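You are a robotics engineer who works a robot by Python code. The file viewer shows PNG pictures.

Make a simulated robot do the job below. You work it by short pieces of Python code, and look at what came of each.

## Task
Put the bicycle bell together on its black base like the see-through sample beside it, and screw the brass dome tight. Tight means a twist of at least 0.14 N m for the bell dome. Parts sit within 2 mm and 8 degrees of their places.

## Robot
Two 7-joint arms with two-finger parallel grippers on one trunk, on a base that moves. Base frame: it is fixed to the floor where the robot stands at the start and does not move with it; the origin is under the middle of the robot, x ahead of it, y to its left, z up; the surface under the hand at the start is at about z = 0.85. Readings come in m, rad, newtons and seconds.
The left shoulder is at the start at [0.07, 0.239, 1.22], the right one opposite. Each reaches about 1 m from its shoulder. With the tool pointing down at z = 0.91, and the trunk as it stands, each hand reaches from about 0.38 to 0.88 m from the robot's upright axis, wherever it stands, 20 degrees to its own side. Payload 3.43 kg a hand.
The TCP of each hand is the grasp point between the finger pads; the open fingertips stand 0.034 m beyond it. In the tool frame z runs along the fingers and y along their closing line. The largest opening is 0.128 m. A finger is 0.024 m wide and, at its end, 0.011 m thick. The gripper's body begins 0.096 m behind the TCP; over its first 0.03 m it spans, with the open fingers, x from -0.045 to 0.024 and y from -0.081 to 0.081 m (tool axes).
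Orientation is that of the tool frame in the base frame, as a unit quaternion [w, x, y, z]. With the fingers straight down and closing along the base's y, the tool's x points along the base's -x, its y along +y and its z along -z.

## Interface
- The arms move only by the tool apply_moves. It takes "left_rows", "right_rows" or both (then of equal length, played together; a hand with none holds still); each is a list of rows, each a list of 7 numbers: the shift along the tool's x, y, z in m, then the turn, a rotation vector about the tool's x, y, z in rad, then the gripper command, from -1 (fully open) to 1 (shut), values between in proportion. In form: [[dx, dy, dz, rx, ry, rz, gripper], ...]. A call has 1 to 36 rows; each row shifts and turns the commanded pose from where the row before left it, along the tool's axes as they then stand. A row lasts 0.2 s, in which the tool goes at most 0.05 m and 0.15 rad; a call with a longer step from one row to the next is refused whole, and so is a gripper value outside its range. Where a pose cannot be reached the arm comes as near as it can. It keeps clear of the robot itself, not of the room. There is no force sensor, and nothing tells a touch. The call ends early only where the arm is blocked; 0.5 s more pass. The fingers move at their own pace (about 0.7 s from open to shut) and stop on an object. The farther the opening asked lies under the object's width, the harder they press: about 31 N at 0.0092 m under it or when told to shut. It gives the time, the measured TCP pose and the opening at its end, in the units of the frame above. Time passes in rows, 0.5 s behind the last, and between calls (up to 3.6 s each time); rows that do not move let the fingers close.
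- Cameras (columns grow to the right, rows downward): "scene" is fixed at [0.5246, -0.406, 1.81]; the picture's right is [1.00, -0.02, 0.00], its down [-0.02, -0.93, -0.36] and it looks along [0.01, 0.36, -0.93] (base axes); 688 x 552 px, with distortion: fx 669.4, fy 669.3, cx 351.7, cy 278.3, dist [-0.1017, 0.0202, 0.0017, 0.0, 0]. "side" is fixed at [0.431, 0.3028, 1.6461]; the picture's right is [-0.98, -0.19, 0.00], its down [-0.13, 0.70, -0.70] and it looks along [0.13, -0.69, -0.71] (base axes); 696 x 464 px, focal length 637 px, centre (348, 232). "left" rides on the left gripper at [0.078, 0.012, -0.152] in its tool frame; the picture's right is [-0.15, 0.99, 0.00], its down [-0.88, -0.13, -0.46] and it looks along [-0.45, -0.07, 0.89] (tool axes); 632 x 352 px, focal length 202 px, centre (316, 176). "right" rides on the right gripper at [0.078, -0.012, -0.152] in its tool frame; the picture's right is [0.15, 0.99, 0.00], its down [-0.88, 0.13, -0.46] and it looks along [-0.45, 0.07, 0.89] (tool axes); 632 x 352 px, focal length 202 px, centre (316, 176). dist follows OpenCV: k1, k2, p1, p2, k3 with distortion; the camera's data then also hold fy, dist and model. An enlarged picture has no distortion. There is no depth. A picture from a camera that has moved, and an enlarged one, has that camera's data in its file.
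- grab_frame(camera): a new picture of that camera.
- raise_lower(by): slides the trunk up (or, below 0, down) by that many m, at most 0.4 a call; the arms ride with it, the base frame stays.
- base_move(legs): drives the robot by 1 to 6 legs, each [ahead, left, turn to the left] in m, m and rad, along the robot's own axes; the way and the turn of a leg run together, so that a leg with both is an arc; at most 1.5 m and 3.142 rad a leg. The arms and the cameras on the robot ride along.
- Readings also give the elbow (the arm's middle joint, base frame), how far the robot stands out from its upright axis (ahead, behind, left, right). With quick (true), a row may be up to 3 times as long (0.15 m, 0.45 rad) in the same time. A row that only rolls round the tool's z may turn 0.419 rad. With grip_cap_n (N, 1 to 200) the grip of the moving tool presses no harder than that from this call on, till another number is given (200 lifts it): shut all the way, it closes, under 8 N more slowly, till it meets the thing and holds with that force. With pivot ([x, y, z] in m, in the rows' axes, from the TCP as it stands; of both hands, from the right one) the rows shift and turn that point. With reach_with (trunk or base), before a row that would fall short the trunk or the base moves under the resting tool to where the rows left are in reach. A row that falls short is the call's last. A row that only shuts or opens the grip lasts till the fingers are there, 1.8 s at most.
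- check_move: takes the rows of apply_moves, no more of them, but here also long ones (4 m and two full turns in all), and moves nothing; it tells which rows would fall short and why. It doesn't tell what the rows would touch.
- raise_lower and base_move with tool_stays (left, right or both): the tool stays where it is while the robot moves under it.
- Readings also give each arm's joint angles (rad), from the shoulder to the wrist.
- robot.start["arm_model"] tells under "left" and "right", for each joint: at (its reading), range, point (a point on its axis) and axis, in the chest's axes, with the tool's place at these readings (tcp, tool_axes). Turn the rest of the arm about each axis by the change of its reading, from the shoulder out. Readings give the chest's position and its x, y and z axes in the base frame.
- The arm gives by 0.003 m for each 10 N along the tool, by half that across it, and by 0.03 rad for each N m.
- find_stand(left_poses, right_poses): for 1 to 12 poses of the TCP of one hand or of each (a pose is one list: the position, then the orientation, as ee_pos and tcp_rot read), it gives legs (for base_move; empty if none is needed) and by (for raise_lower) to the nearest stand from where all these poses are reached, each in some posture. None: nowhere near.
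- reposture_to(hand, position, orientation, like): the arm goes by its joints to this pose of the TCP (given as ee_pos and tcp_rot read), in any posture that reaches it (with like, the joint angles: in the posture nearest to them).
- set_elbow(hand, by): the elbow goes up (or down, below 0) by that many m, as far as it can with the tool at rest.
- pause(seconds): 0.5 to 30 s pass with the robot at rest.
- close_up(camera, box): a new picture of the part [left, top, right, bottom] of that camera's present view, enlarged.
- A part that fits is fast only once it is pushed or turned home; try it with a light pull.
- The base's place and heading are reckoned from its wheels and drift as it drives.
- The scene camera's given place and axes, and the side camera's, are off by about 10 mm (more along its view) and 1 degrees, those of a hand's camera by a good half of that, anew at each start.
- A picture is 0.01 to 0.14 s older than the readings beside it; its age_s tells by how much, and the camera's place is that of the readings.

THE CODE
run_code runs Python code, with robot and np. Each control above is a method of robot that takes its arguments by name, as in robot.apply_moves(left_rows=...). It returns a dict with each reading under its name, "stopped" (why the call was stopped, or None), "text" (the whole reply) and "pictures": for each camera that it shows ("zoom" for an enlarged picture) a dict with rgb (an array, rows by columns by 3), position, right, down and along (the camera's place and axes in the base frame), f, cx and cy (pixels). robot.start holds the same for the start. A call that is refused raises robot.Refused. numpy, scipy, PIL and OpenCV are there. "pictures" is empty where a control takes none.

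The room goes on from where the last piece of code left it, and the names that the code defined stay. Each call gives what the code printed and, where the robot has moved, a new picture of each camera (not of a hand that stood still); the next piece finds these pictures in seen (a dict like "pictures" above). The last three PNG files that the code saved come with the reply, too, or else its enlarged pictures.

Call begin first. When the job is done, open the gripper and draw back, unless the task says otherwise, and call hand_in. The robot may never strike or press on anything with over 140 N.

Request:
begin()

```text
The code runs in /workdir/runs/start0.
t: 0.0
left_ee_pos: [0.6901, 0.084, 1.1432]
left_tcp_rot: [0.0, 0.0, 1.0, 0.001]
left_width: 0.1281
left_joint angles: [1.607, 0.274, -1.154, 1.283, 1.477, -1.988, 0.997]
left_elbow: [0.4866, 0.3257, 1.2482]
right_ee_pos: [0.4282, -0.4768, 1.1634]
right_tcp_rot: [0.001, 0.0, 1.0, 0.0]
right_width: 0.128
right_joint angles: [-0.066, 2.059, 0.204, 2.042, 2.061, -1.457, 0.511]
right_elbow: [0.1164, -0.6131, 1.4262]
trunk travel left (down, up): [-0.7, 0.24]
robot x, y, heading: [-0.0005, -0.0006, -0.001]
stands out: [0.746, 0.299, 0.411, 0.703]
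chest position: [0.0039, -0.0012, 1.2185]
chest axes: [[1.0, 0.0, -0.0037], [0.0, 1.0, 0.0015], [0.0037, -0.0015, 1.0]]
at 0 s; pictures: scene, right, left, side
```

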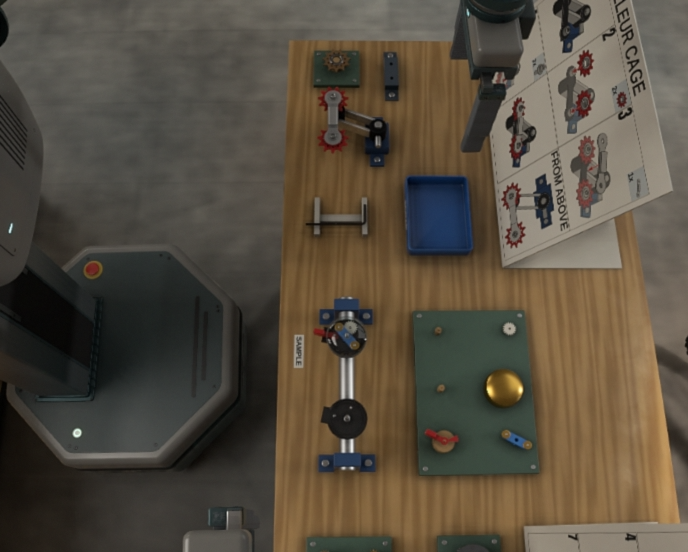

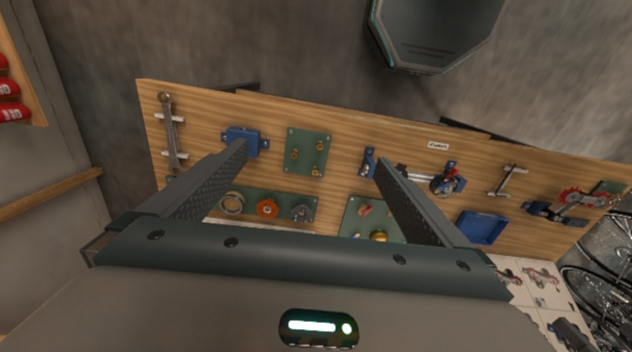

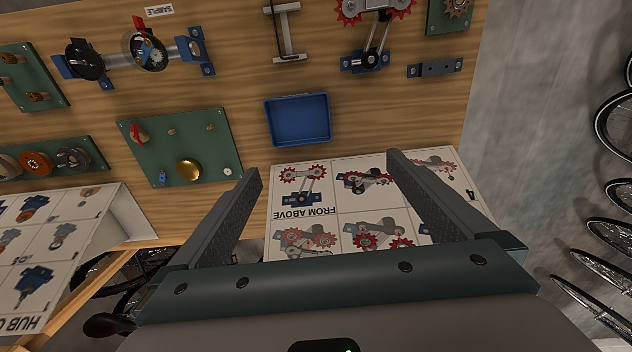

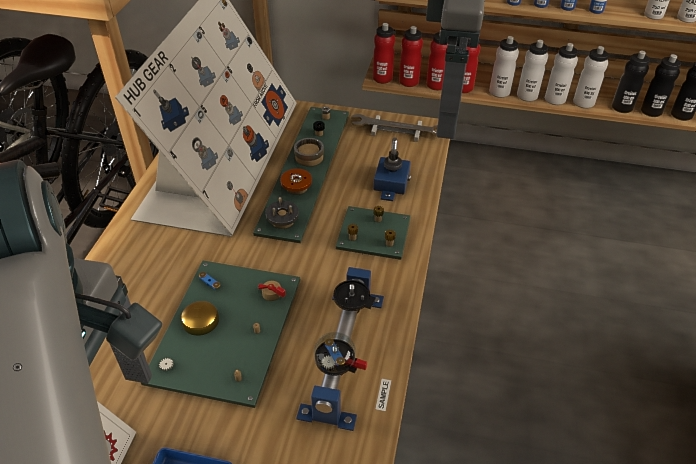

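```python
import cv2, json
from PIL import Image
print(robot.start.keys())
print(robot.start['text'] if 'text' in robot.start else '')
def save(p,name):
    Image.fromarray(np.asarray(p['rgb']).astype(np.uint8)).save(name)
r=robot.close_up(camera='scene',box=[290,290,410,390]); z1=r['pictures']['zoom']; save(z1,'a.png')
print({k:v for k,v in z1.items() if k!='rgb'}, z1['rgb'].shape)
r=robot.close_up(camera='scene',box=[290,380,410,480]); z2=r['pictures']['zoom']; save(z2,'b.png')
r=robot.close_up(camera='scene',box=[400,300,560,485]); z3=r['pictures']['zoom']; save(z3,'c.png')
```

```text
dict_keys(['stopped', 'text', 't', 'left_ee_pos', 'left_tcp_rot', 'left_width', 'left_joint angles', 'left_elbow', 'right_ee_pos', 'right_tcp_rot', 'right_width', 'right_joint angles', 'right_elbow', 'trunk travel left (down, up)', 'robot x, y, heading', 'stands out', 'chest position', 'chest axes', 'pictures', 'arm_model'])
t: 0.0
left_ee_pos: [0.6901, 0.084, 1.1432]
left_tcp_rot: [0.0, 0.0, 1.0, 0.001]
left_width: 0.1281
left_joint angles: [1.607, 0.274, -1.154, 1.283, 1.477, -1.988, 0.997]
left_elbow: [0.4866, 0.3257, 1.2482]
right_ee_pos: [0.4282, -0.4768, 1.1634]
right_tcp_rot: [0.001, 0.0, 1.0, 0.0]
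right_width: 0.128
right_joint angles: [-0.066, 2.059, 0.204, 2.042, 2.061, -1.457, 0.511]
right_elbow: [0.1164, -0.6131, 1.4262]
trunk travel left (down, up): [-0.7, 0.24]
robot x, y, heading: [-0.0005, -0.0006, -0.001]
stands out: [0.746, 0.299, 0.411, 0.703]
chest position: [0.0039, -0.0012, 1.2185]
chest axes: [[1.0, 0.0, -0.0037], [0.0, 1.0, 0.0015], [0.0037, -0.0015, 1.0]]
{'position': array([ 0.5246, -0.406 ,  1.81  ]), 'right': array([ 0.9997, -0.0245,  0.    ]), 'down': array([-0.0229, -0.934 , -0.3564]), 'along': array([ 0.0087,  0.3563, -0.9343]), 'f': 3656.4, 'cx': 353.2, 'cy': -64.1, 'age_s': 0.038} (548, 688, 3)
at 0 s; pictures: a.png, b.png, c.png
```

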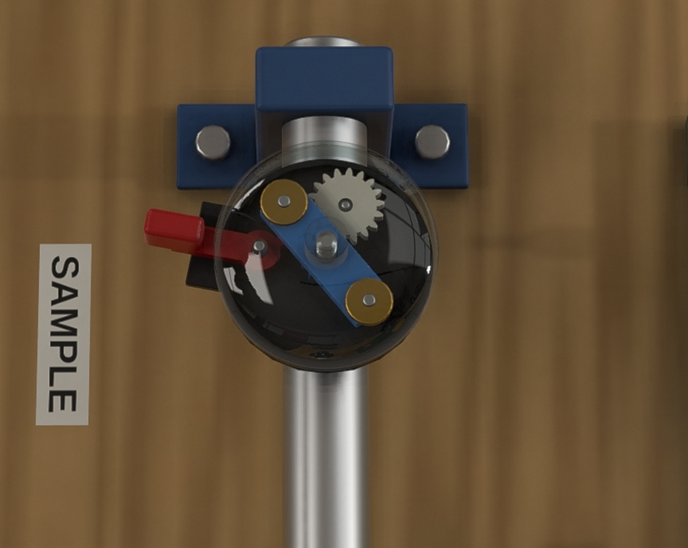

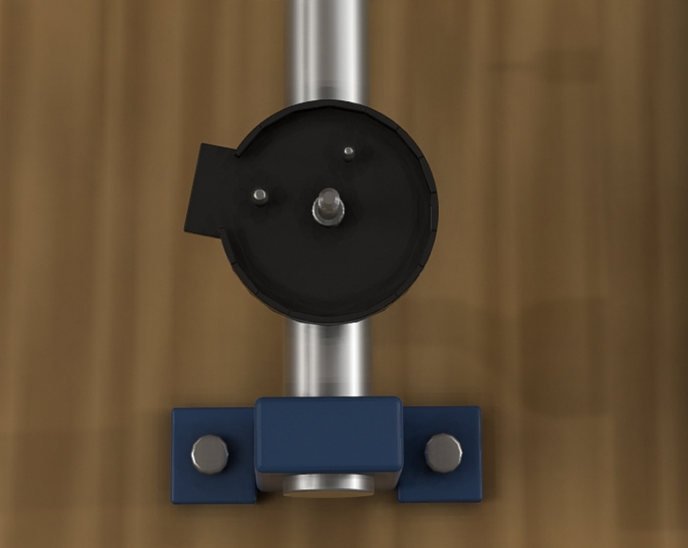

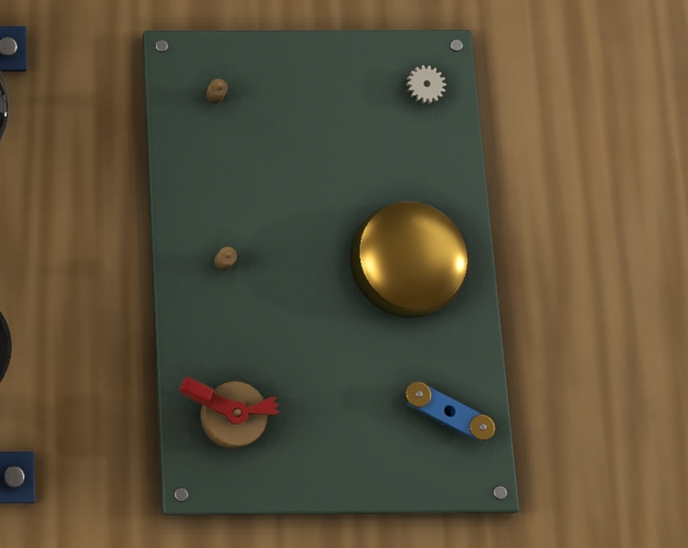

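```python
r=robot.close_up(camera='side',box=[285,315,401,393]); s1=r['pictures']['zoom']; save(s1,'a.png')
r=robot.close_up(camera='side',box=[295,255,411,333]); s2=r['pictures']['zoom']; save(s2,'b.png')
r=robot.close_up(camera='side',box=[180,260,296,338]); s3=r['pictures']['zoom']; save(s3,'c.png')
print(json.dumps(robot.start['arm_model'],default=lambda o:o.tolist()))
```

```text
{"left": {"at": [1.60675, 0.27454, -1.15384, 1.28334, 1.47655, -1.98776, 0.99711], "range": [[-1.15192, 2.96706], [-0.40143, 2.56563], [-2.56563, 2.56563], [0.03491, 2.51327], [-2.86234, 2.86234], [-2.00713, 2.00713], [-3.00197, 3.00197]], "point": [[0.0655, 0.1651, 0.0004], [0.0655, 0.2413, 0.0002], [0.1891, 0.2761, 0.0051], [0.4851, 0.3287, 0.03], [0.5663, 0.2628, 0.0714], [0.6796, 0.0873, 0.1651], [0.6799, 0.0872, 0.1101]], "axis": [[0.0, -1.0, 0.0015], [-0.0397, 0.0015, 0.9992], [-0.9618, -0.2711, -0.0378], [0.1459, -0.3911, -0.9087], [-0.4947, 0.7666, -0.4094], [-0.8392, -0.5438, -0.0043], [-0.0063, 0.0018, 1.0]], "slides": [false, false, false, false, false, false, false], "tcp": [0.681, 0.0869, -0.0709], "tool_axes": [[-1.0, -0.0013, -0.0062], [-0.0013, 1.0, -0.0018], [0.0063, -0.0018, -1.0]]}, "right": {"at": [-0.06615, 2.05984, 0.20455, 2.04186, 2.06054, -1.457, 0.51068], "range": [[-1.15192, 2.96706], [-0.40143, 2.56563], [-2.56563, 2.56563], [0.03491, 2.51327], [-2.86234, 2.86234], [-2.00713, 2.00713], [-3.00197, 3.00197]], "point": [[0.0655, -0.1614, 0.0009], [0.0655, -0.2376, 0.001], [0.0692, -0.3509, 0.0614], [0.1103, -0.6123, 0.2063], [0.2192, -0.5843, 0.21], [0.4178, -0.4732, 0.1851], [0.4182, -0.4733, 0.1301]], "axis": [[0.0, -1.0, 0.0015], [-0.9981, 0.0001, 0.0624], [0.0293, -0.882, 0.4703], [-0.1488, 0.4614, 0.8746], [0.8675, 0.4855, -0.1086], [0.4889, -0.8723, 0.0055],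 [0.0071, -0.0023, -1.0]], "slides": [false, false, false, false, false, false, false], "tcp": [0.4195, -0.4737, -0.0508], "tool_axes": [[-1.0, -0.0003, -0.0071], [-0.0002, 1.0, -0.0023], [0.0071, -0.0023, -1.0]]}}
at 0 s; pictures: a.png, b.png, c.png
```

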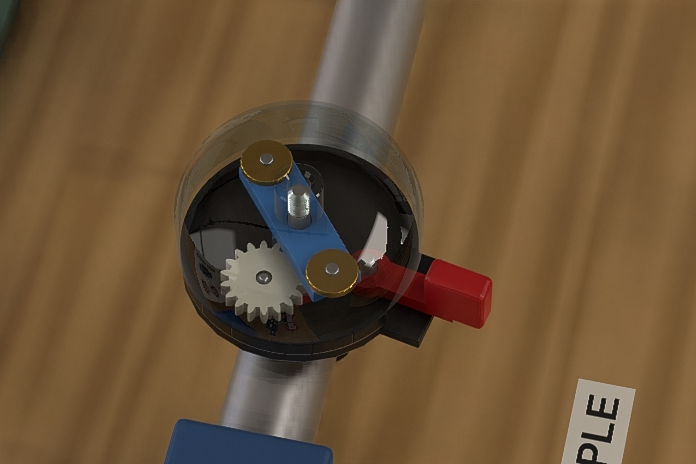

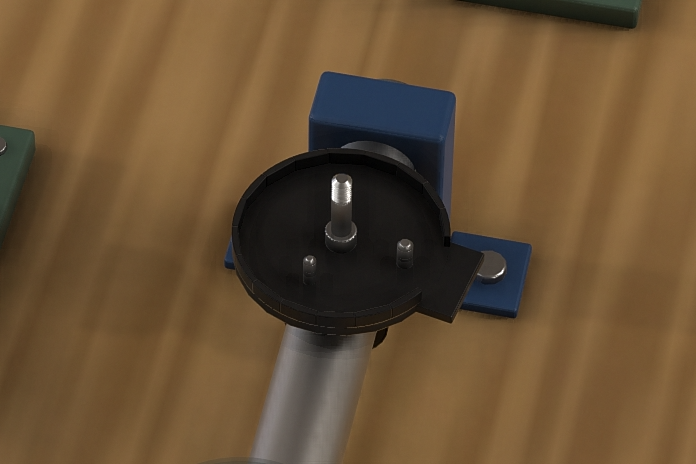

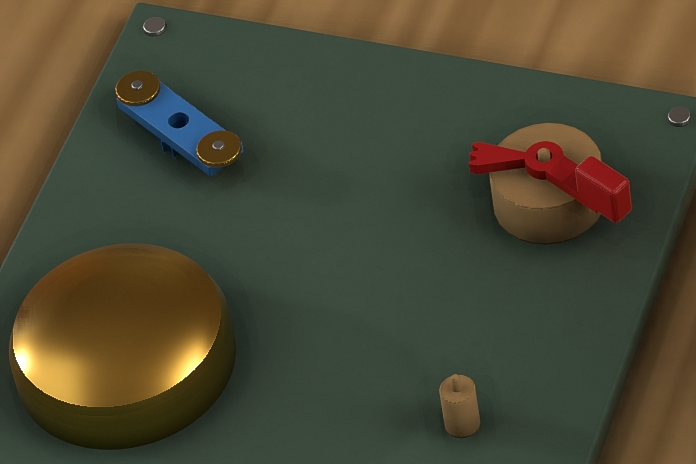

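```python
from scipy.spatial.transform import Rotation as Rot
np.set_printoptions(precision=4,suppress=True,linewidth=150)
def ray(p,u,v):
    d=np.array(p['along'])+(u-p['cx'])/p['f']*np.array(p['right'])+(v-p['cy'])/p['f']*np.array(p['down'])
    return np.array(p['position'],float), d/np.linalg.norm(d)
def tri(rays):
    A=np.zeros((3,3));b=np.zeros(3)
    for o,d in rays:
        M=np.eye(3)-np.outer(d,d);A+=M;b+=M@o
    x=np.linalg.solve(A,b)
    return x,[float(np.linalg.norm(np.cross(x-o,d))) for o,d in rays]
def onz(p,u,v,z):
    o,d=ray(p,u,v); return o+d*(z-o[2])/d[2]
def proj(p,X):
    X=np.asarray(X)-p['position']; z=X@p['along']
    return np.stack([p['cx']+p['f']*(X@p['right'])/z,p['cy']+p['f']*(X@p['down'])/z],-1)
print('post top',tri([ray(z2,329,196),ray(s2,342,179)]))
print('lever pin top',tri([ray(z2,260,195),ray(s2,405,243)]))
print('gear pin top',tri([ray(z2,349,151),ray(s2,310,259)]))
print('sample post',tri([ray(z1,326,240),ray(s1,298,190)]))
print('sample gear',tri([ray(z1,346,205),ray(s1,264,277)]))
print('sample w1',tri([ray(z1,284,201),ray(s1,332,269)]))
print('sample w2',tri([ray(z1,369,300),ray(s1,266,159)]))
print('lever',tri([ray(z3,238,411),ray(s3,544,153)]))
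print('striker',tri([ray(z3,450,411),ray(s3,178,120)]))
print('striker w',tri([ray(z3,419,394),ray(s3,218,145)]),tri([ray(z3,483,427),ray(s3,137,85)]))
print('screw',tri([ray(z3,181,494),ray(s3,679,116)]),tri([ray(z3,500,492),ray(s3,154,25)]))
print('gear',onz(z3,427,84,0.875),'dome',onz(z3,412,255,0.875))
```

```text
post top (array([ 0.5282, -0.2666,  0.9573]), [0.005989590236191119, 0.0059895902361913065])
lever pin top (array([ 0.512 , -0.2634,  0.9412]), [0.006268687492470201, 0.0062686874924704735])
gear pin top (array([ 0.5333, -0.2535,  0.942 ]), [0.006096723391875187, 0.006096723391875319])
sample post (array([ 0.5304, -0.1589,  0.9594]), [0.006450073386512283, 0.0064500733865121805])
sample gear (array([ 0.5355, -0.1456,  0.9442]), [0.006404496910180761, 0.006404496910180901])
sample w1 (array([ 0.5204, -0.1462,  0.9507]), [0.006503884523075294, 0.006503884523075223])
sample w2 (array([ 0.5404, -0.1716,  0.9504]), [0.006396268422169061, 0.006396268422168958])
lever (array([ 0.6589, -0.2928,  0.8953]), [0.006078228249880499, 0.006078228249880827])
striker (array([ 0.7594, -0.2936,  0.8846]), [0.00625138894903857, 0.006251388949038442])
striker w (array([ 0.7453, -0.2858,  0.8868]), [0.006287131409357461, 0.00628713140935779]) (array([ 0.7733, -0.3015,  0.8867]), [0.006171200391715768, 0.006171200391715926])
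screw (array([ 0.6327, -0.3274,  0.8759]), [0.006465458561074286, 0.0064654585610742265]) (array([ 0.7802, -0.33  ,  0.8777]), [0.006321300354565082, 0.006321300354564915])
gear [ 0.7621 -0.1339  0.875 ] dome [ 0.7455 -0.2197  0.875 ]
at 0 s; pictures: none, as the robot has not moved
```

```python
def q2R(q): return Rot.from_quat([q[1],q[2],q[3],q[0]]).as_matrix()
def R2q(R):
    q=Rot.from_matrix(R).as_quat(); return [q[3],q[0],q[1],q[2]]
R0=np.diag([-1.,1.,-1.])
def Rz(a): return Rot.from_euler('z',a,degrees=True).as_matrix()
def Ry(a): return Rot.from_euler('y',a,degrees=True).as_matrix()
def Rx(a): return Rot.from_euler('x',a,degrees=True).as_matrix()
def down(yaw): return Rz(yaw)@R0
S={'last':robot.start}
def meas(h,r=None):
    r=r or S['last']; return np.array(r[h+'_ee_pos'],float), q2R(r[h+'_tcp_rot'])
cmd={h:list(meas(h)) for h in ('left','right')}
grip={'left':-1.,'right':-1.}
def w2g(w): return float(np.clip(1-2*w/0.128,-1,1))
def mkrows(p0,Ra,p1,Rb,g,step=0.04,rstep=0.12,nmin=1):
    rv=Rot.from_matrix(Ra.T@Rb).as_rotvec()
    n=int(max(nmin,np.ceil(np.linalg.norm(p1-p0)/step),np.ceil(np.linalg.norm(rv)/rstep)))
    rows=[];R=Ra.copy()
    for i in range(n):
        d=R.T@((p1-p0)/n); rows.append([*map(float,d),*map(float,rv/n),float(g)])
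        R=R@Rot.from_rotvec(rv/n).as_matrix()
    return rows
def report(h):
    p,R=meas(h); e=Rot.from_matrix(R@cmd[h][1].T).as_rotvec()
    print(h,'pos',p,'err mm',np.round((p-cmd[h][0])*1000,2),'rot err deg',np.round(np.degrees(e),2),'w',S['last'][h+'_width'],'stopped',S['last']['stopped'])
def goto(h,p=None,R=None,g=None,step=0.04,rstep=0.12,nmin=1,quiet=False,**kw):
    p=cmd[h][0] if p is None else np.array(p,float); R=cmd[h][1] if R is None else R
    if g is not None: grip[h]=g
    rows=mkrows(cmd[h][0],cmd[h][1],p,R,grip[h],step,rstep,nmin)
    for i in range(0,len(rows),36):
        r=robot.apply_moves(**{h+'_rows':rows[i:i+36]},**kw); S['last']=r
        if r['stopped']: 
            print('STOPPED',r['text']); break
    cmd[h]=[p.copy(),R.copy()]
    if not quiet: report(h)
    return r
r=goto('right',[0.53,-0.27,1.06],down(0))
print(r['text']); print({k:v for k,v in r['pictures']['right'].items() if k!='rgb'})
print(repr(r['right_ee_pos']),repr(r['right_tcp_rot']))
```

```text
right pos [ 0.5309 -0.2702  1.0612] err mm [ 0.9 -0.2  1.2] rot err deg [0. 0. 0.] w 0.128 stopped None
t: 2.8
left_ee_pos: [0.6901, 0.0841, 1.1432]
left_tcp_rot: [0.0, 0.0, 1.0, 0.001]
left_width: 0.1281
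left_joint angles: [1.607, 0.274, -1.154, 1.285, 1.477, -1.99, 1.0]
left_elbow: [0.4893, 0.3234, 1.2501]
right_ee_pos: [0.5309, -0.2702, 1.0612]
right_tcp_rot: [0.0, 0.0, 1.0, 0.0]
right_width: 0.128
right_joint angles: [-0.777, 2.433, 0.695, 2.039, 2.004, -1.091, 0.962]
right_elbow: [0.3289, -0.5011, 1.4444]
right joints allow a turn about the tool's z of: [2.094, -4.014]
trunk travel left (down, up): [-0.7, 0.24]
robot x, y, heading: [-0.0005, -0.0006, -0.001]
stands out: [0.746, 0.299, 0.411, 0.589]
chest position: [0.0047, -0.0011, 1.2197]
chest axes: [[1.0, 0.0001, -0.0044], [-0.0001, 1.0, 0.0009], [0.0044, -0.0009, 1.0]]
Traceback (most recent call last):
  File "code4", line 39, in <module>
    print(r['text']); print({k:v for k,v in r['pictures']['right'].items() if k!='rgb'})
                                            ~~~~~~~~~~~~~^^^^^^^^^
KeyError: 'right'
at 3 s; pictures: scene, right, side
```

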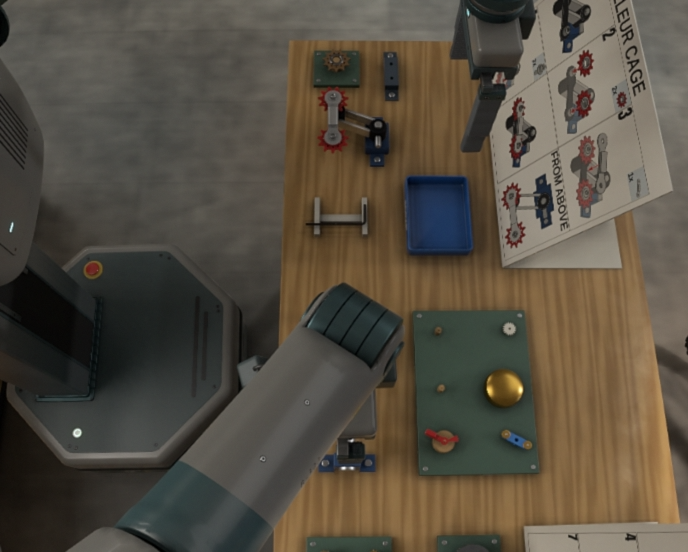

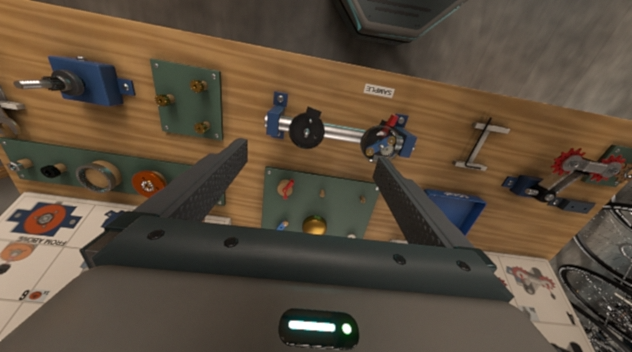

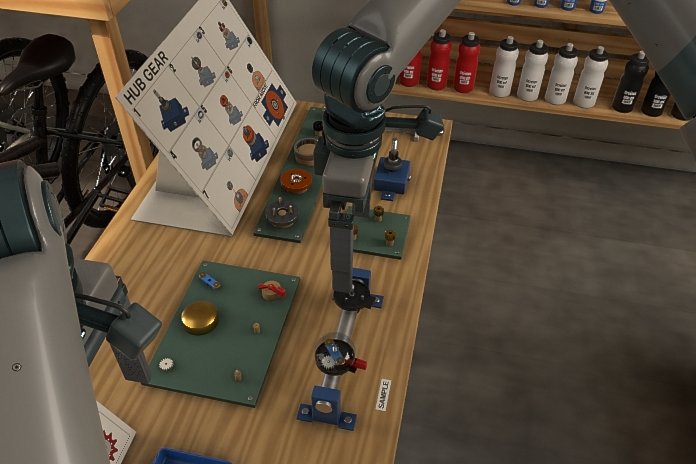

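```python
print(r.keys()); print(repr(r['right_ee_pos']),repr(r['right_tcp_rot']),r['right_joint angles'])
print({k:v for k,v in seen['right'].items() if k!='rgb'})
rr=robot.close_up(camera='right',box=[255,100,360,159]); z=rr['pictures']['zoom']; save(z,'a.png')
print({k:(v.tolist() if hasattr(v,'tolist') else v) for k,v in z.items() if k!='rgb'},z['rgb'].shape); print(rr.keys()); print(rr['text'])
rr=robot.close_up(camera='right',box=[330,110,435,169]); z=rr['pictures']['zoom']; save(z,'b.png')
```

```text
dict_keys(['stopped', 'text', 't', 'left_ee_pos', 'left_tcp_rot', 'left_width', 'left_joint angles', 'left_elbow', 'right_ee_pos', 'right_tcp_rot', 'right_width', 'right_joint angles', 'right_elbow', "right joints allow a turn about the tool's z of", 'trunk travel left (down, up)', 'robot x, y, heading', 'stands out', 'chest position', 'chest axes', 'pictures'])
[0.5309, -0.2702, 1.0612] [0.0, 0.0, 1.0, 0.0] [-0.777, 2.433, 0.695, 2.039, 2.004, -1.091, 0.962]
{'position': array([ 0.4544, -0.2818,  1.2143]), 'right': array([-0.147 ,  0.9892,  0.0025]), 'down': array([0.8808, 0.1298, 0.4554]), 'along': array([ 0.4502,  0.0692, -0.8902]), 'f': 202.3, 'cx': 316.0, 'cy': 176.0, 'age_s': 0.04}
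{'position': [0.4544, -0.2818, 1.2143], 'right': [-0.147, 0.9892, 0.0025], 'down': [0.8808, 0.1298, 0.4554], 'along': [0.4502, 0.0692, -0.8902], 'f': 1207.0, 'cx': 366.7, 'cy': 453.4, 'age_s': 0.04} (352, 632, 3)
dict_keys(['stopped', 'text', '5.97 times; it has an f, cx and cy of its own', 'pictures'])
5.97 times; it has an f, cx and cy of its own
at 3 s; pictures: a.png, b.png
```

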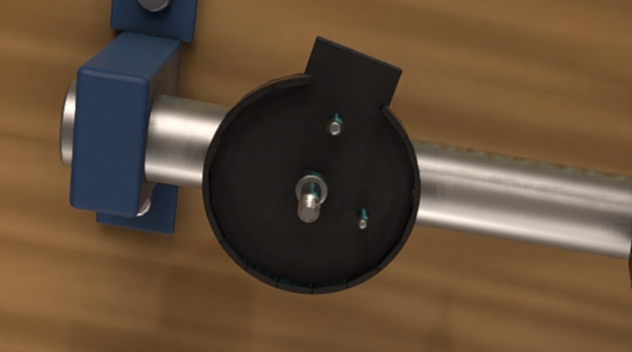

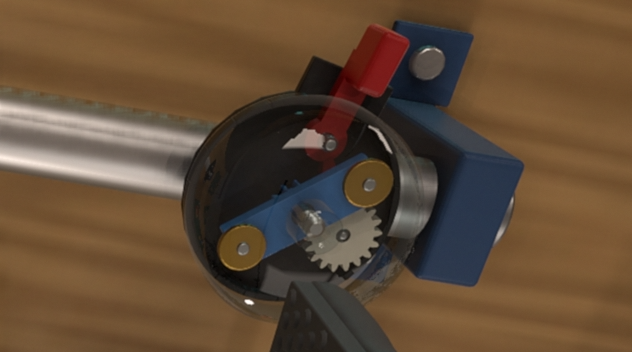

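```python
import time
def camfull(h):
    p=robot.grab_frame(camera=h)['pictures'][h]; return p
def zoomat(cam,full,X,k=6,uv=None):
    H,W=full['rgb'].shape[:2]
    u,v=proj(full,X) if uv is None else uv
    w=W/k/2;hh=H/k/2
    u=np.clip(u,w,W-w);v=np.clip(v,hh,H-hh)
    box=[int(round(u-w)),int(round(v-hh)),int(round(u+w)),int(round(v+hh))]
    box=[max(0,box[0]),max(0,box[1]),min(W,box[2]),min(H,box[3])]
    return robot.close_up(camera=cam,box=box)['pictures']['zoom']
full=camfull('right')
lab=onz(full,379,91,0.85); print('label',lab)
T={'label':lab,'base':onz(full,307,131,0.925),'sample':onz(full,381,142,0.93),'lever':onz(full,286,187,0.88),'gear':np.array([0.762,-0.134,0.875]),'striker':np.array([0.759,-0.294,0.875])}
print(T)
t0=time.time(); z=zoomat('right',full,lab); print(time.time()-t0); save(z,'a.png')
```

```text
label [ 0.466 -0.173  0.85 ]
{'label': array([ 0.466, -0.173,  0.85 ]), 'base': array([ 0.5305, -0.2829,  0.925 ]), 'sample': array([ 0.5294, -0.1743,  0.93  ]), 'lever': array([ 0.6551, -0.309 ,  0.88  ]), 'gear': array([ 0.762, -0.134,  0.875]), 'striker': array([ 0.759, -0.294,  0.875])}
0.5063004493713379
at 3 s; pictures: a.png
```

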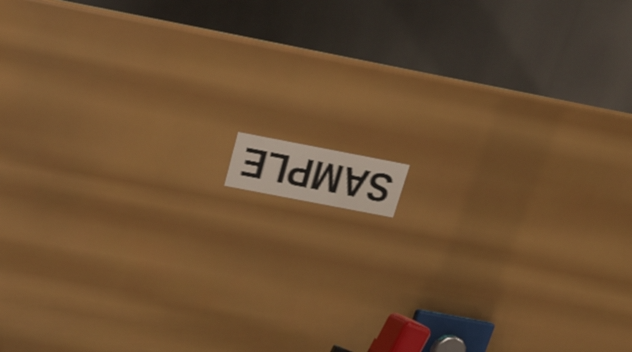

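```python
T={'label':np.array([0.466,-0.173,0.85]),'base':np.array([0.5305,-0.283,0.925]),'sample':np.array([0.5294,-0.1743,0.93]),'lever':np.array([0.655,-0.309,0.88]),'gear':np.array([0.762,-0.145,0.875]),'striker':np.array([0.757,-0.309,0.875])}
DATA=[]
def collect(h,names=None):
    full=camfull(h); d={'h':h,'full':full,'tcp':meas(h),'cmd':[c.copy() for c in cmd[h]],'z':{},'j':S['last'][h+'_joint angles']}
    for n,X in T.items():
        if names and n not in names: continue
        if (X-full['position'])@full['along']<0.05: continue
        u,v=proj(full,X)
        if 15<u<617 and 10<v<225: d['z'][n]=zoomat(h,full,X)
    DATA.append(d); return d
def sheet(ims,name,cols=3,scale=0.5):
    ims=[cv2.resize(np.asarray(i).astype(np.uint8),None,fx=scale,fy=scale,interpolation=cv2.INTER_AREA if scale<1 else cv2.INTER_CUBIC) for i in ims]
    H=max(i.shape[0] for i in ims);W=max(i.shape[1] for i in ims)
    rows=(len(ims)+cols-1)//cols; out=np.zeros((rows*H,cols*W,3),np.uint8)
    for k,i in enumerate(ims):
        i=i.copy(); cv2.putText(i,str(k),(3,14),cv2.FONT_HERSHEY_SIMPLEX,0.5,(255,255,0),1)
        out[(k//cols)*H:(k//cols)*H+i.shape[0],(k%cols)*W:(k%cols)*W+i.shape[1]]=i
    Image.fromarray(out).save(name)
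collect('right')
for p,R in [([0.53,-0.27,1.03],down(-45)),([0.50,-0.22,1.03],down(0)),([0.53,-0.25,1.03],down(45)),([0.52,-0.23,1.03],down(90))]:
    goto('right',p,R); d=collect('right'); print(list(d['z']))
sheet([d['full']['rgb'] for d in DATA],'a.png',cols=2,scale=0.8)
```

```text
right pos [ 0.5289 -0.2697  1.0325] err mm [-1.1  0.3  2.5] rot err deg [ 0.19  0.17 -0.03] w 0.128 stopped None
['label', 'base', 'sample', 'lever', 'gear']
right pos [ 0.4996 -0.2185  1.0312] err mm [-0.4  1.5  1.2] rot err deg [-0.11  0.34 -0.11] w 0.128 stopped None
['label', 'base', 'sample', 'lever']
right pos [ 0.5305 -0.2486  1.0323] err mm [0.5 1.4 2.3] rot err deg [-0.09  0.21  0.18] w 0.128 stopped None
['label', 'base', 'sample', 'lever', 'striker']
right pos [ 0.5189 -0.2293  1.0297] err mm [-1.1  0.7 -0.3] rot err deg [0.08 0.24 0.  ] w 0.128 stopped None
['label', 'base', 'sample', 'lever', 'gear', 'striker']
at 11 s; pictures: scene, right, side, a.png
```

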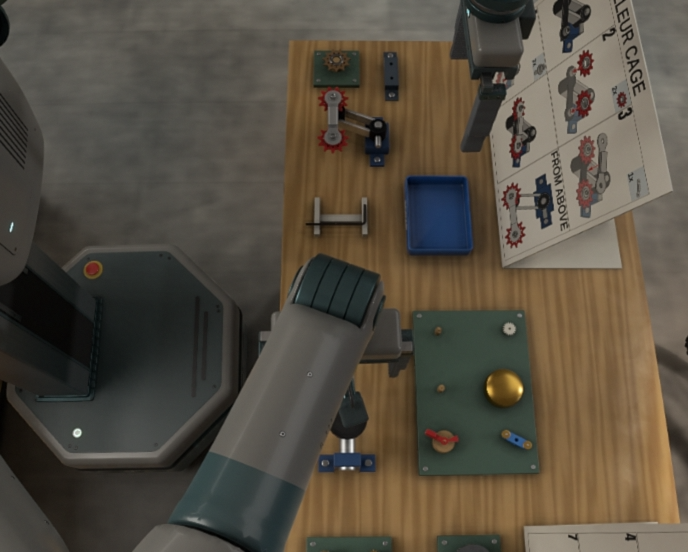

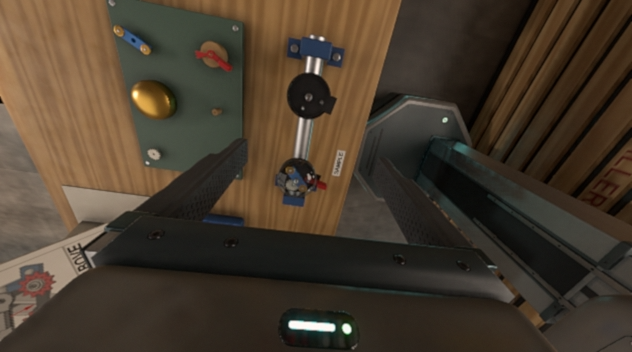

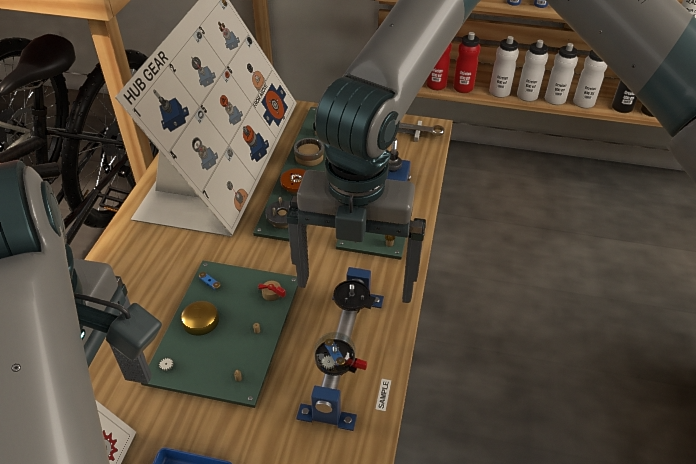

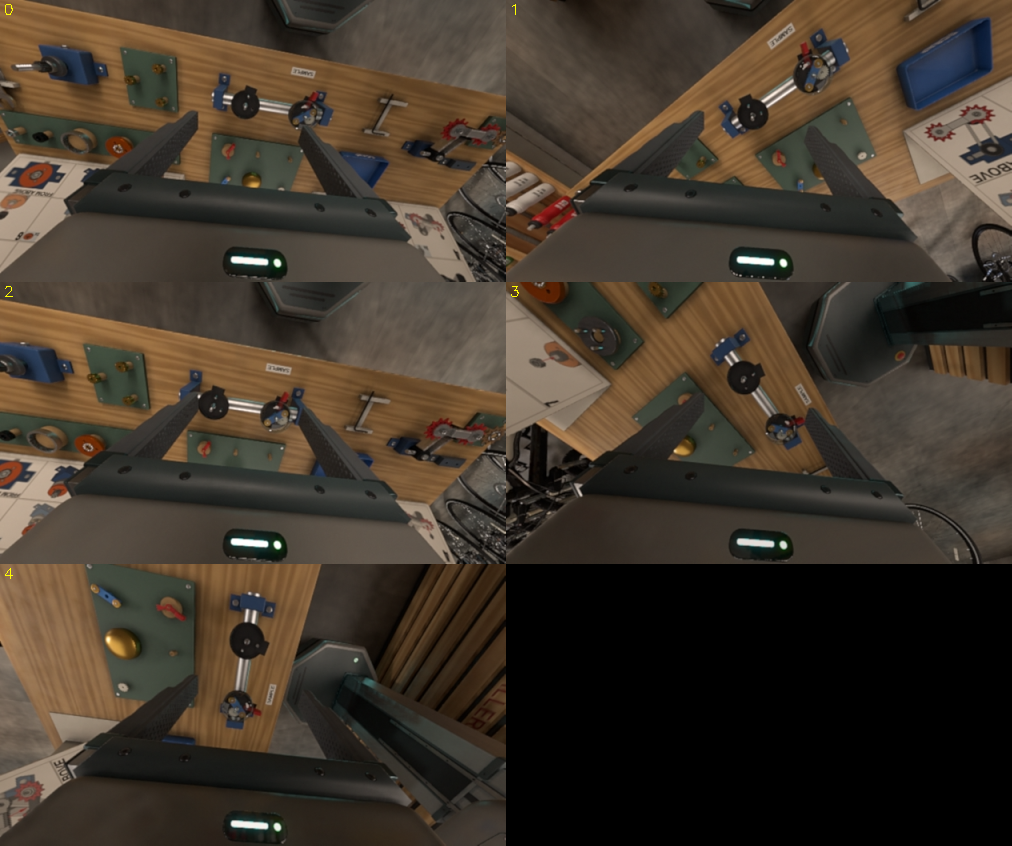

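```python
def Rc(p): 
    M=np.stack([p['right'],p['down'],p['along']],1); U,_,Vt=np.linalg.svd(M); return U@Vt
for d in DATA:
    p,R=d['tcp']; print(R.T@(d['full']['position']-p), Rot.from_matrix(R.T@Rc(d['full'])).as_rotvec())
def settle(h,s=1.0,quiet=False):
    S['last']=robot.pause(seconds=s)
    if not quiet: report(h)
settle('right',0.5);settle('right',1);settle('right',2)
d=collect('right')
p,R=d['tcp']; print(R.T@(d['full']['position']-p), Rot.from_matrix(R.T@Rc(d['full'])).as_rotvec())
print(DATA[-1]['full']['position'],DATA[-2]['full']['position'])
```

```text
[ 0.0765 -0.0116 -0.1531] [-0.3915 -0.334   1.3953]
[ 0.077  -0.011  -0.1516] [-0.3907 -0.3373  1.3955]
[ 0.0774 -0.011  -0.1517] [-0.3903 -0.3346  1.3965]
[ 0.0774 -0.0121 -0.1513] [-0.3903 -0.3367  1.3977]
[ 0.0781 -0.0126 -0.1534] [-0.3891 -0.3356  1.3942]
right pos [ 0.519  -0.2293  1.0296] err mm [-1.   0.7 -0.4] rot err deg [0.16 0.16 0.  ] w 0.128 stopped None
right pos [ 0.519  -0.2294  1.0297] err mm [-1.   0.6 -0.3] rot err deg [ 0.16  0.16 -0.08] w 0.128 stopped None
right pos [ 0.519  -0.2294  1.0297] err mm [-1.   0.6 -0.3] rot err deg [ 0.16  0.16 -0.08] w 0.128 stopped None
[ 0.0778 -0.0129 -0.1535] [-0.3894 -0.3339  1.3945]
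[ 0.5322 -0.3077  1.1829] [ 0.5322 -0.3076  1.1829]
at 14 s; pictures: scene, side, 055_zoom.png, 056_zoom.png, 057_zoom.png
```

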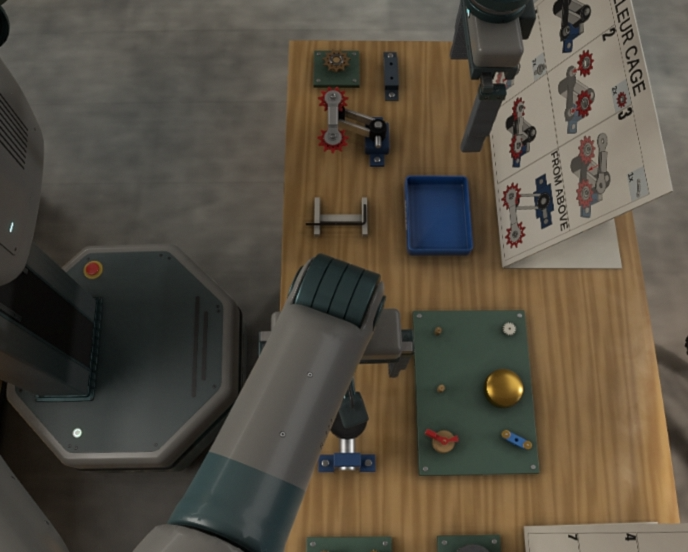

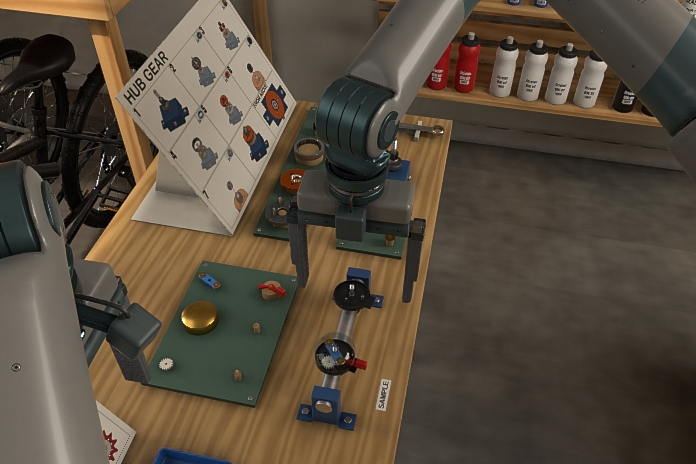

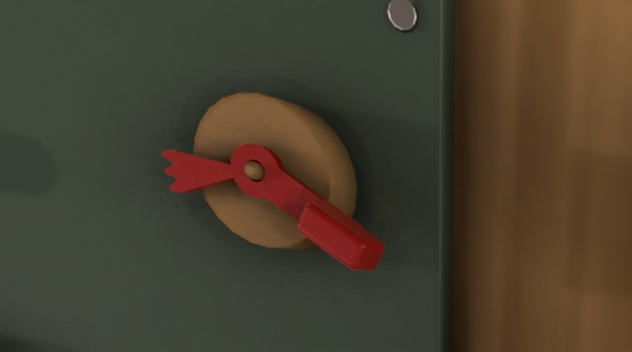

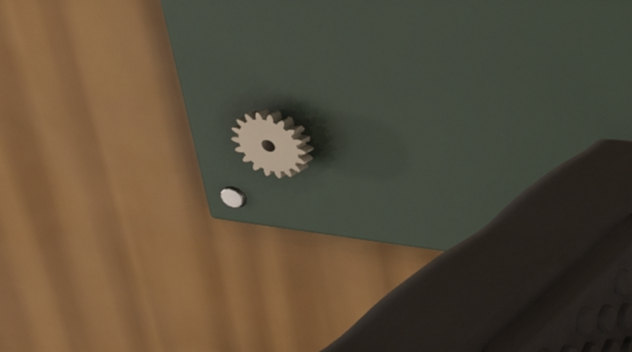

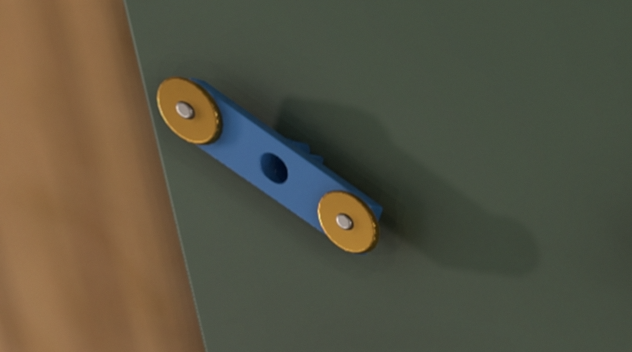

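```python
DATA.pop()
for p,R in [([0.52,-0.23,1.03],down(135)),([0.50,-0.22,1.03],down(180)),([0.52,-0.25,1.04],Ry(15)@down(135)),([0.58,-0.25,1.04],Rx(-18)@down(90)),([0.56,-0.22,1.04],Ry(-18)@down(60)),([0.55,-0.24,1.04],Ry(18)@down(0)),([0.55,-0.24,1.04],Rx(18)@down(0)),([0.6,-0.25,1.04],Ry(-15)@down(-30))]:
    goto('right',p,R,quiet=True); settle('right',0.5); d=collect('right'); print(list(d['z']))
sheet([d['z']['label']['rgb'] for d in DATA if 'label' in d['z']],'a.png',cols=3,scale=0.6)
sheet([d['z']['base']['rgb'] for d in DATA if 'base' in d['z']],'b.png',cols=3,scale=0.6)
sheet([d['z']['sample']['rgb'] for d in DATA if 'sample' in d['z']],'c.png',cols=3,scale=0.6)
```

```text
right pos [ 0.5183 -0.2288  1.0312] err mm [-1.7  1.2  1.2] rot err deg [0.13 0.32 0.08] w 0.128 stopped None
['label', 'base', 'sample']
right pos [ 0.4983 -0.2193  1.0324] err mm [-1.7  0.7  2.4] rot err deg [0.11 0.23 0.23] w 0.128 stopped None
['label', 'base', 'sample', 'lever']
right pos [ 0.5182 -0.2492  1.0419] err mm [-1.8  0.8  1.9] rot err deg [0.18 0.11 0.13] w 0.128 stopped None
['label', 'base', 'sample']
right pos [ 0.5789 -0.2512  1.04  ] err mm [-1.1 -1.2  0. ] rot err deg [ 0.18  0.07 -0.09] w 0.128 stopped None
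['label', 'base', 'sample', 'lever', 'gear', 'striker']
right pos [ 0.5581 -0.2185  1.0433] err mm [-1.9  1.5  3.3] rot err deg [-0.2   0.36  0.11] w 0.128 stopped None
['label', 'base', 'sample', 'lever', 'gear', 'striker']
right pos [ 0.5476 -0.2395  1.0399] err mm [-2.4  0.5 -0.1] rot err deg [ 0.15 -0.17  0.21] w 0.128 stopped None
['label', 'base', 'sample', 'lever']
right pos [ 0.5474 -0.2401  1.0417] err mm [-2.6 -0.1  1.7] rot err deg [-0.05  0.11  0.02] w 0.128 stopped None
['label', 'base', 'sample', 'lever']
right pos [ 0.5994 -0.2479  1.0407] err mm [-0.6  2.1  0.7] rot err deg [-0.09  0.03  0.07] w 0.128 stopped None
['base', 'sample', 'lever', 'gear', 'striker']
at 34 s; pictures: scene, right, side, a.png, b.png, c.png
```

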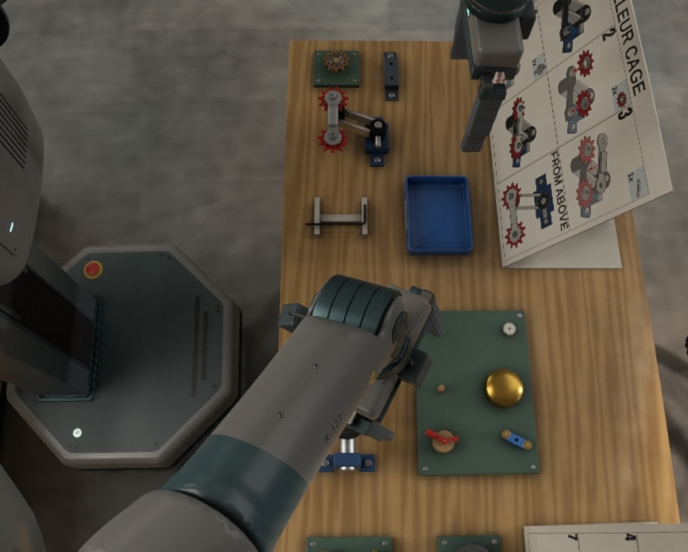

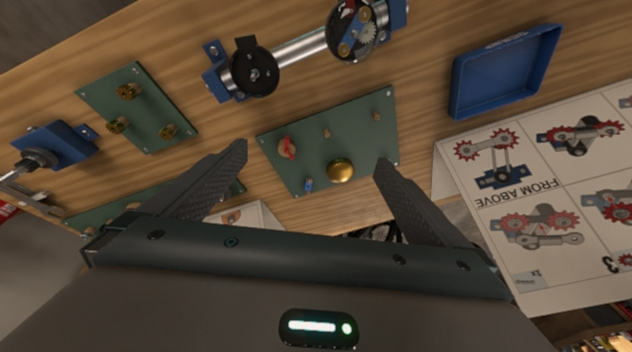

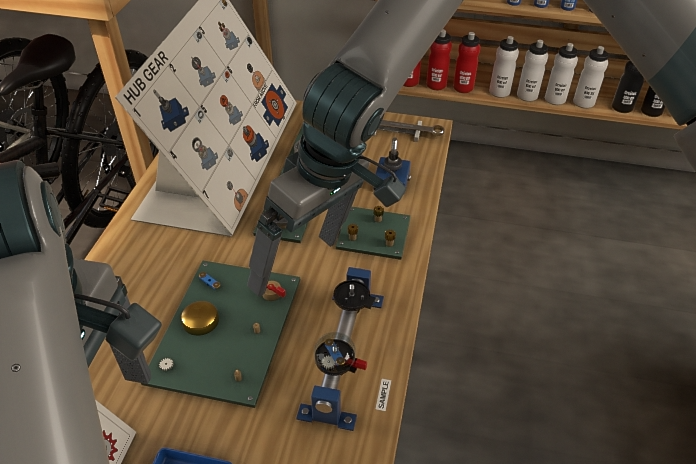

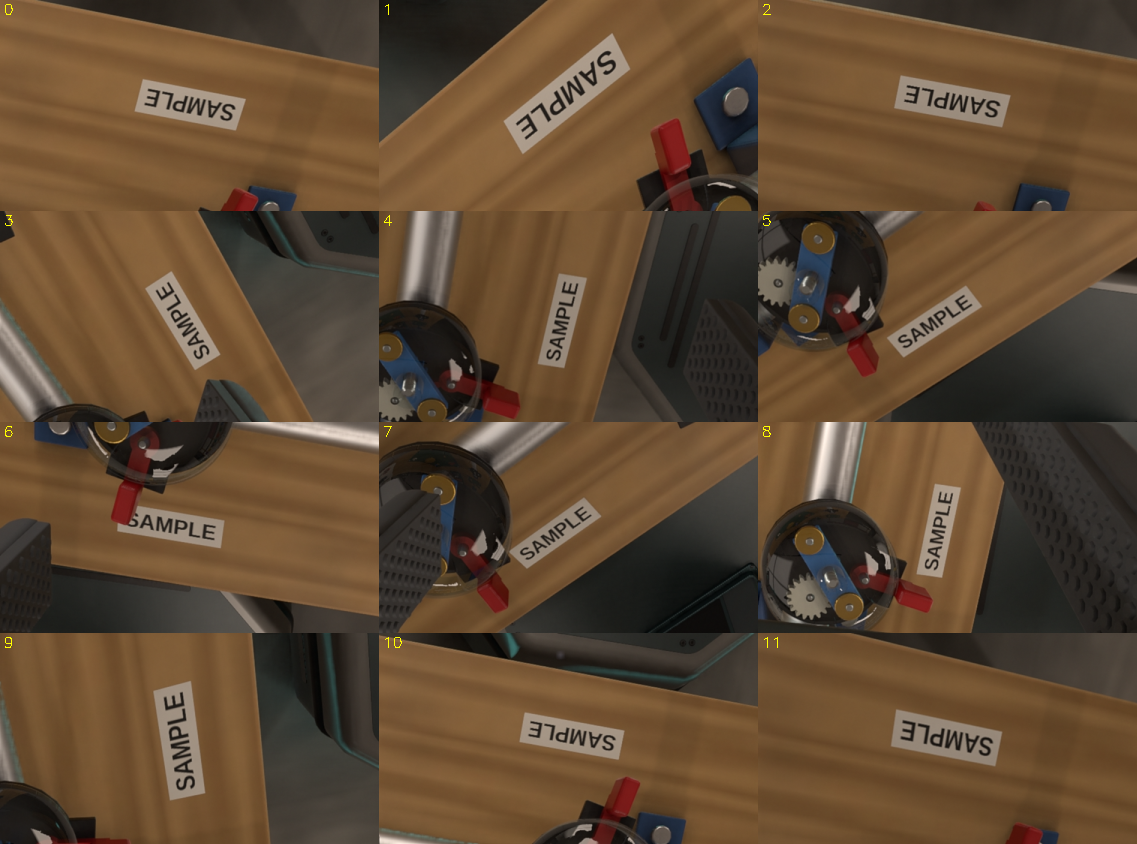

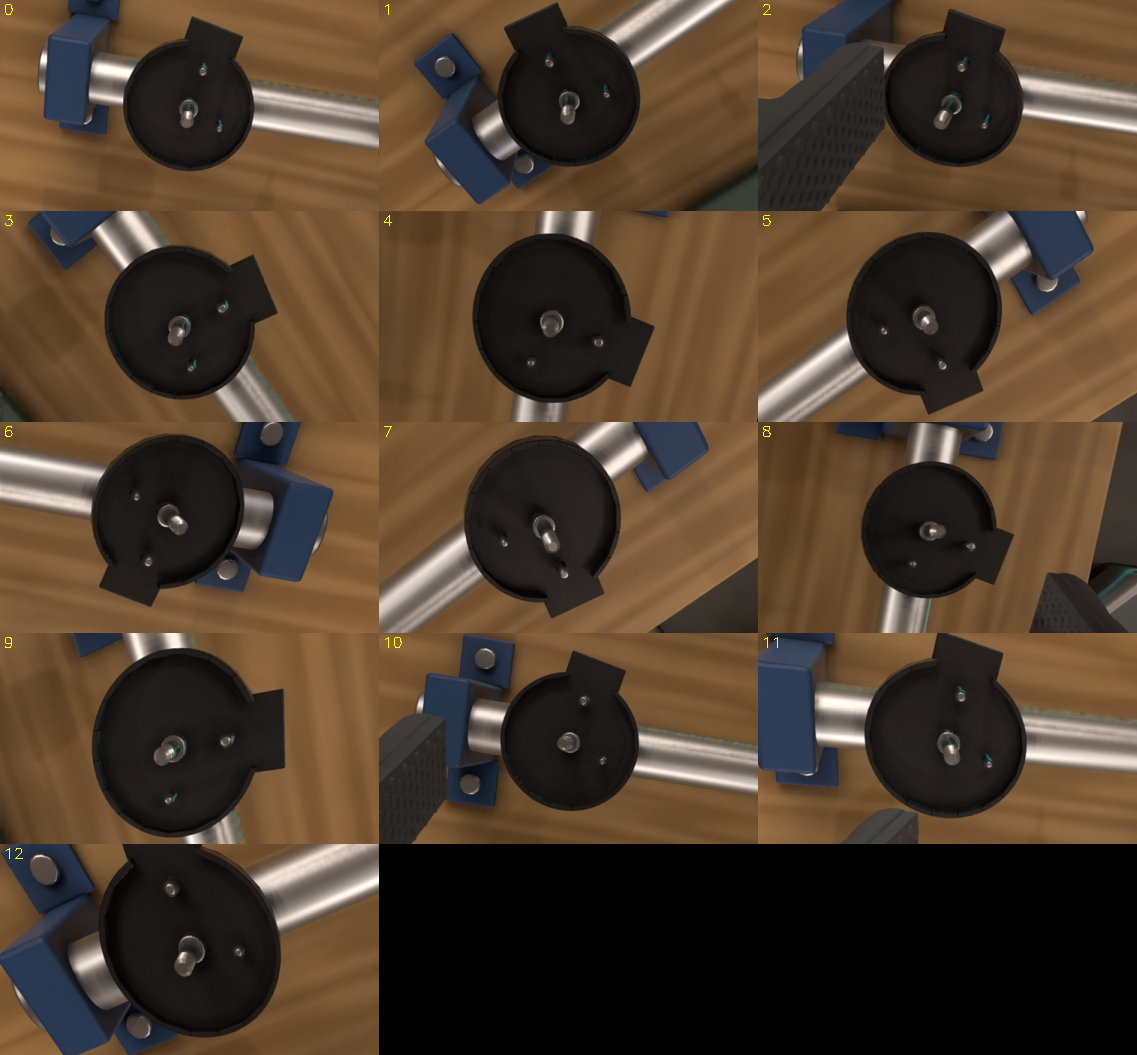

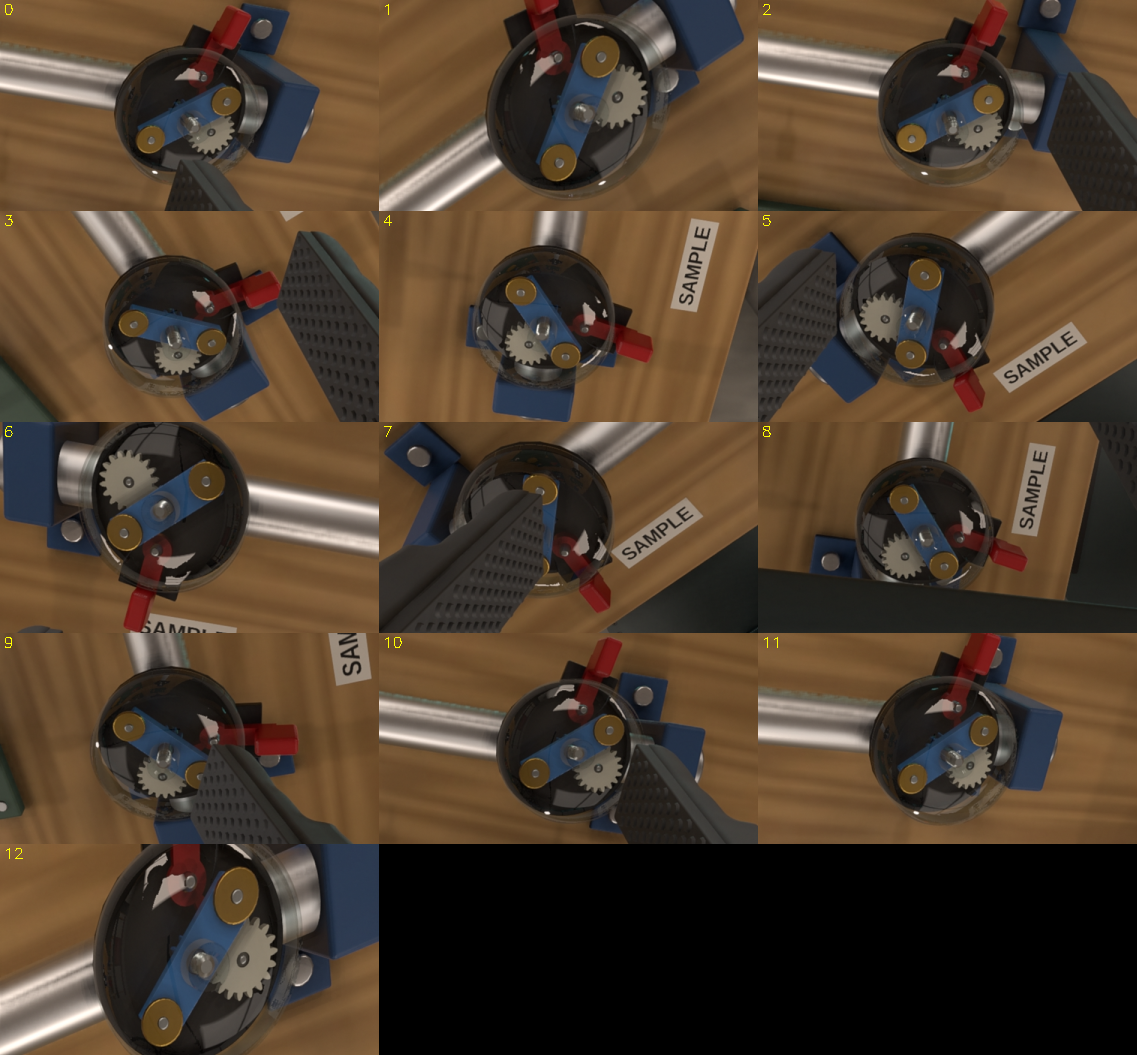

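```python
from scipy.optimize import least_squares
CAL={'right':np.zeros(6),'left':np.zeros(6)}
def corr(p,c):
    R=Rc(p); q=dict(p); q['position']=np.array(p['position'])+R@c[:3]; R2=R@Rot.from_rotvec(c[3:6]).as_matrix()
    q['right'],q['down'],q['along']=R2[:,0],R2[:,1],R2[:,2]; return q
def rect(p,C,hx,hy,res=1e-4):
    # top view: image right = +x, image up = +y
    nx=int(round(hx/res));ny=int(round(hy/res))
    gx,gy=np.meshgrid(np.arange(-nx,nx+1)*res,-np.arange(-ny,ny+1)*res)
    X=np.stack([C[0]+gx,C[1]+gy,np.full_like(gx,C[2])],-1)
    uv=(proj(p,X.reshape(-1,3))-PO).reshape(gx.shape+(2,)).astype(np.float32)
    return cv2.remap(np.asarray(p['rgb']).astype(np.uint8),uv[...,0],uv[...,1],cv2.INTER_CUBIC)
PO=0.5  # pixel index -> continuous coordinate offset
def gray(i): return cv2.cvtColor(i,cv2.COLOR_RGB2GRAY).astype(np.float32)
def match(p,C,tmpl,search,res=1e-4,feat=gray):
    hy,hx=(np.array(tmpl.shape[:2])-1)/2*res
    im=rect(p,C,hx+search,hy+search,res)
    m=cv2.matchTemplate(feat(im),feat(tmpl),cv2.TM_CCOEFF_NORMED)
    _,s,_,(i,j)=cv2.minMaxLoc(m)
    def sub(a,b,c): return 0.5*(a-c)/(a-2*b+c) if a-2*b+c!=0 else 0
    di=sub(m[j,i-1],m[j,i],m[j,i+1]) if 0<i<m.shape[1]-1 else 0
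    dj=sub(m[j-1,i],m[j,i],m[j+1,i]) if 0<j<m.shape[0]-1 else 0
    X=np.array(C)+np.array([(i+di-(m.shape[1]-1)/2)*res,-(j+dj-(m.shape[0]-1)/2)*res,0])
    return proj(p,X),s,X
sheet([rect(d['z']['label'],T['label'],0.02,0.04,2e-4) for d in DATA if 'label' in d['z']],'a.png',cols=6,scale=0.9)
sheet([rect(d['z']['sample'],[0.5294,-0.1743,0.936],0.035,0.035,2.5e-4) for d in DATA if 'sample' in d['z']],'b.png',cols=5,scale=0.9)
```

```text
at 34 s; pictures: a.png, b.png
```

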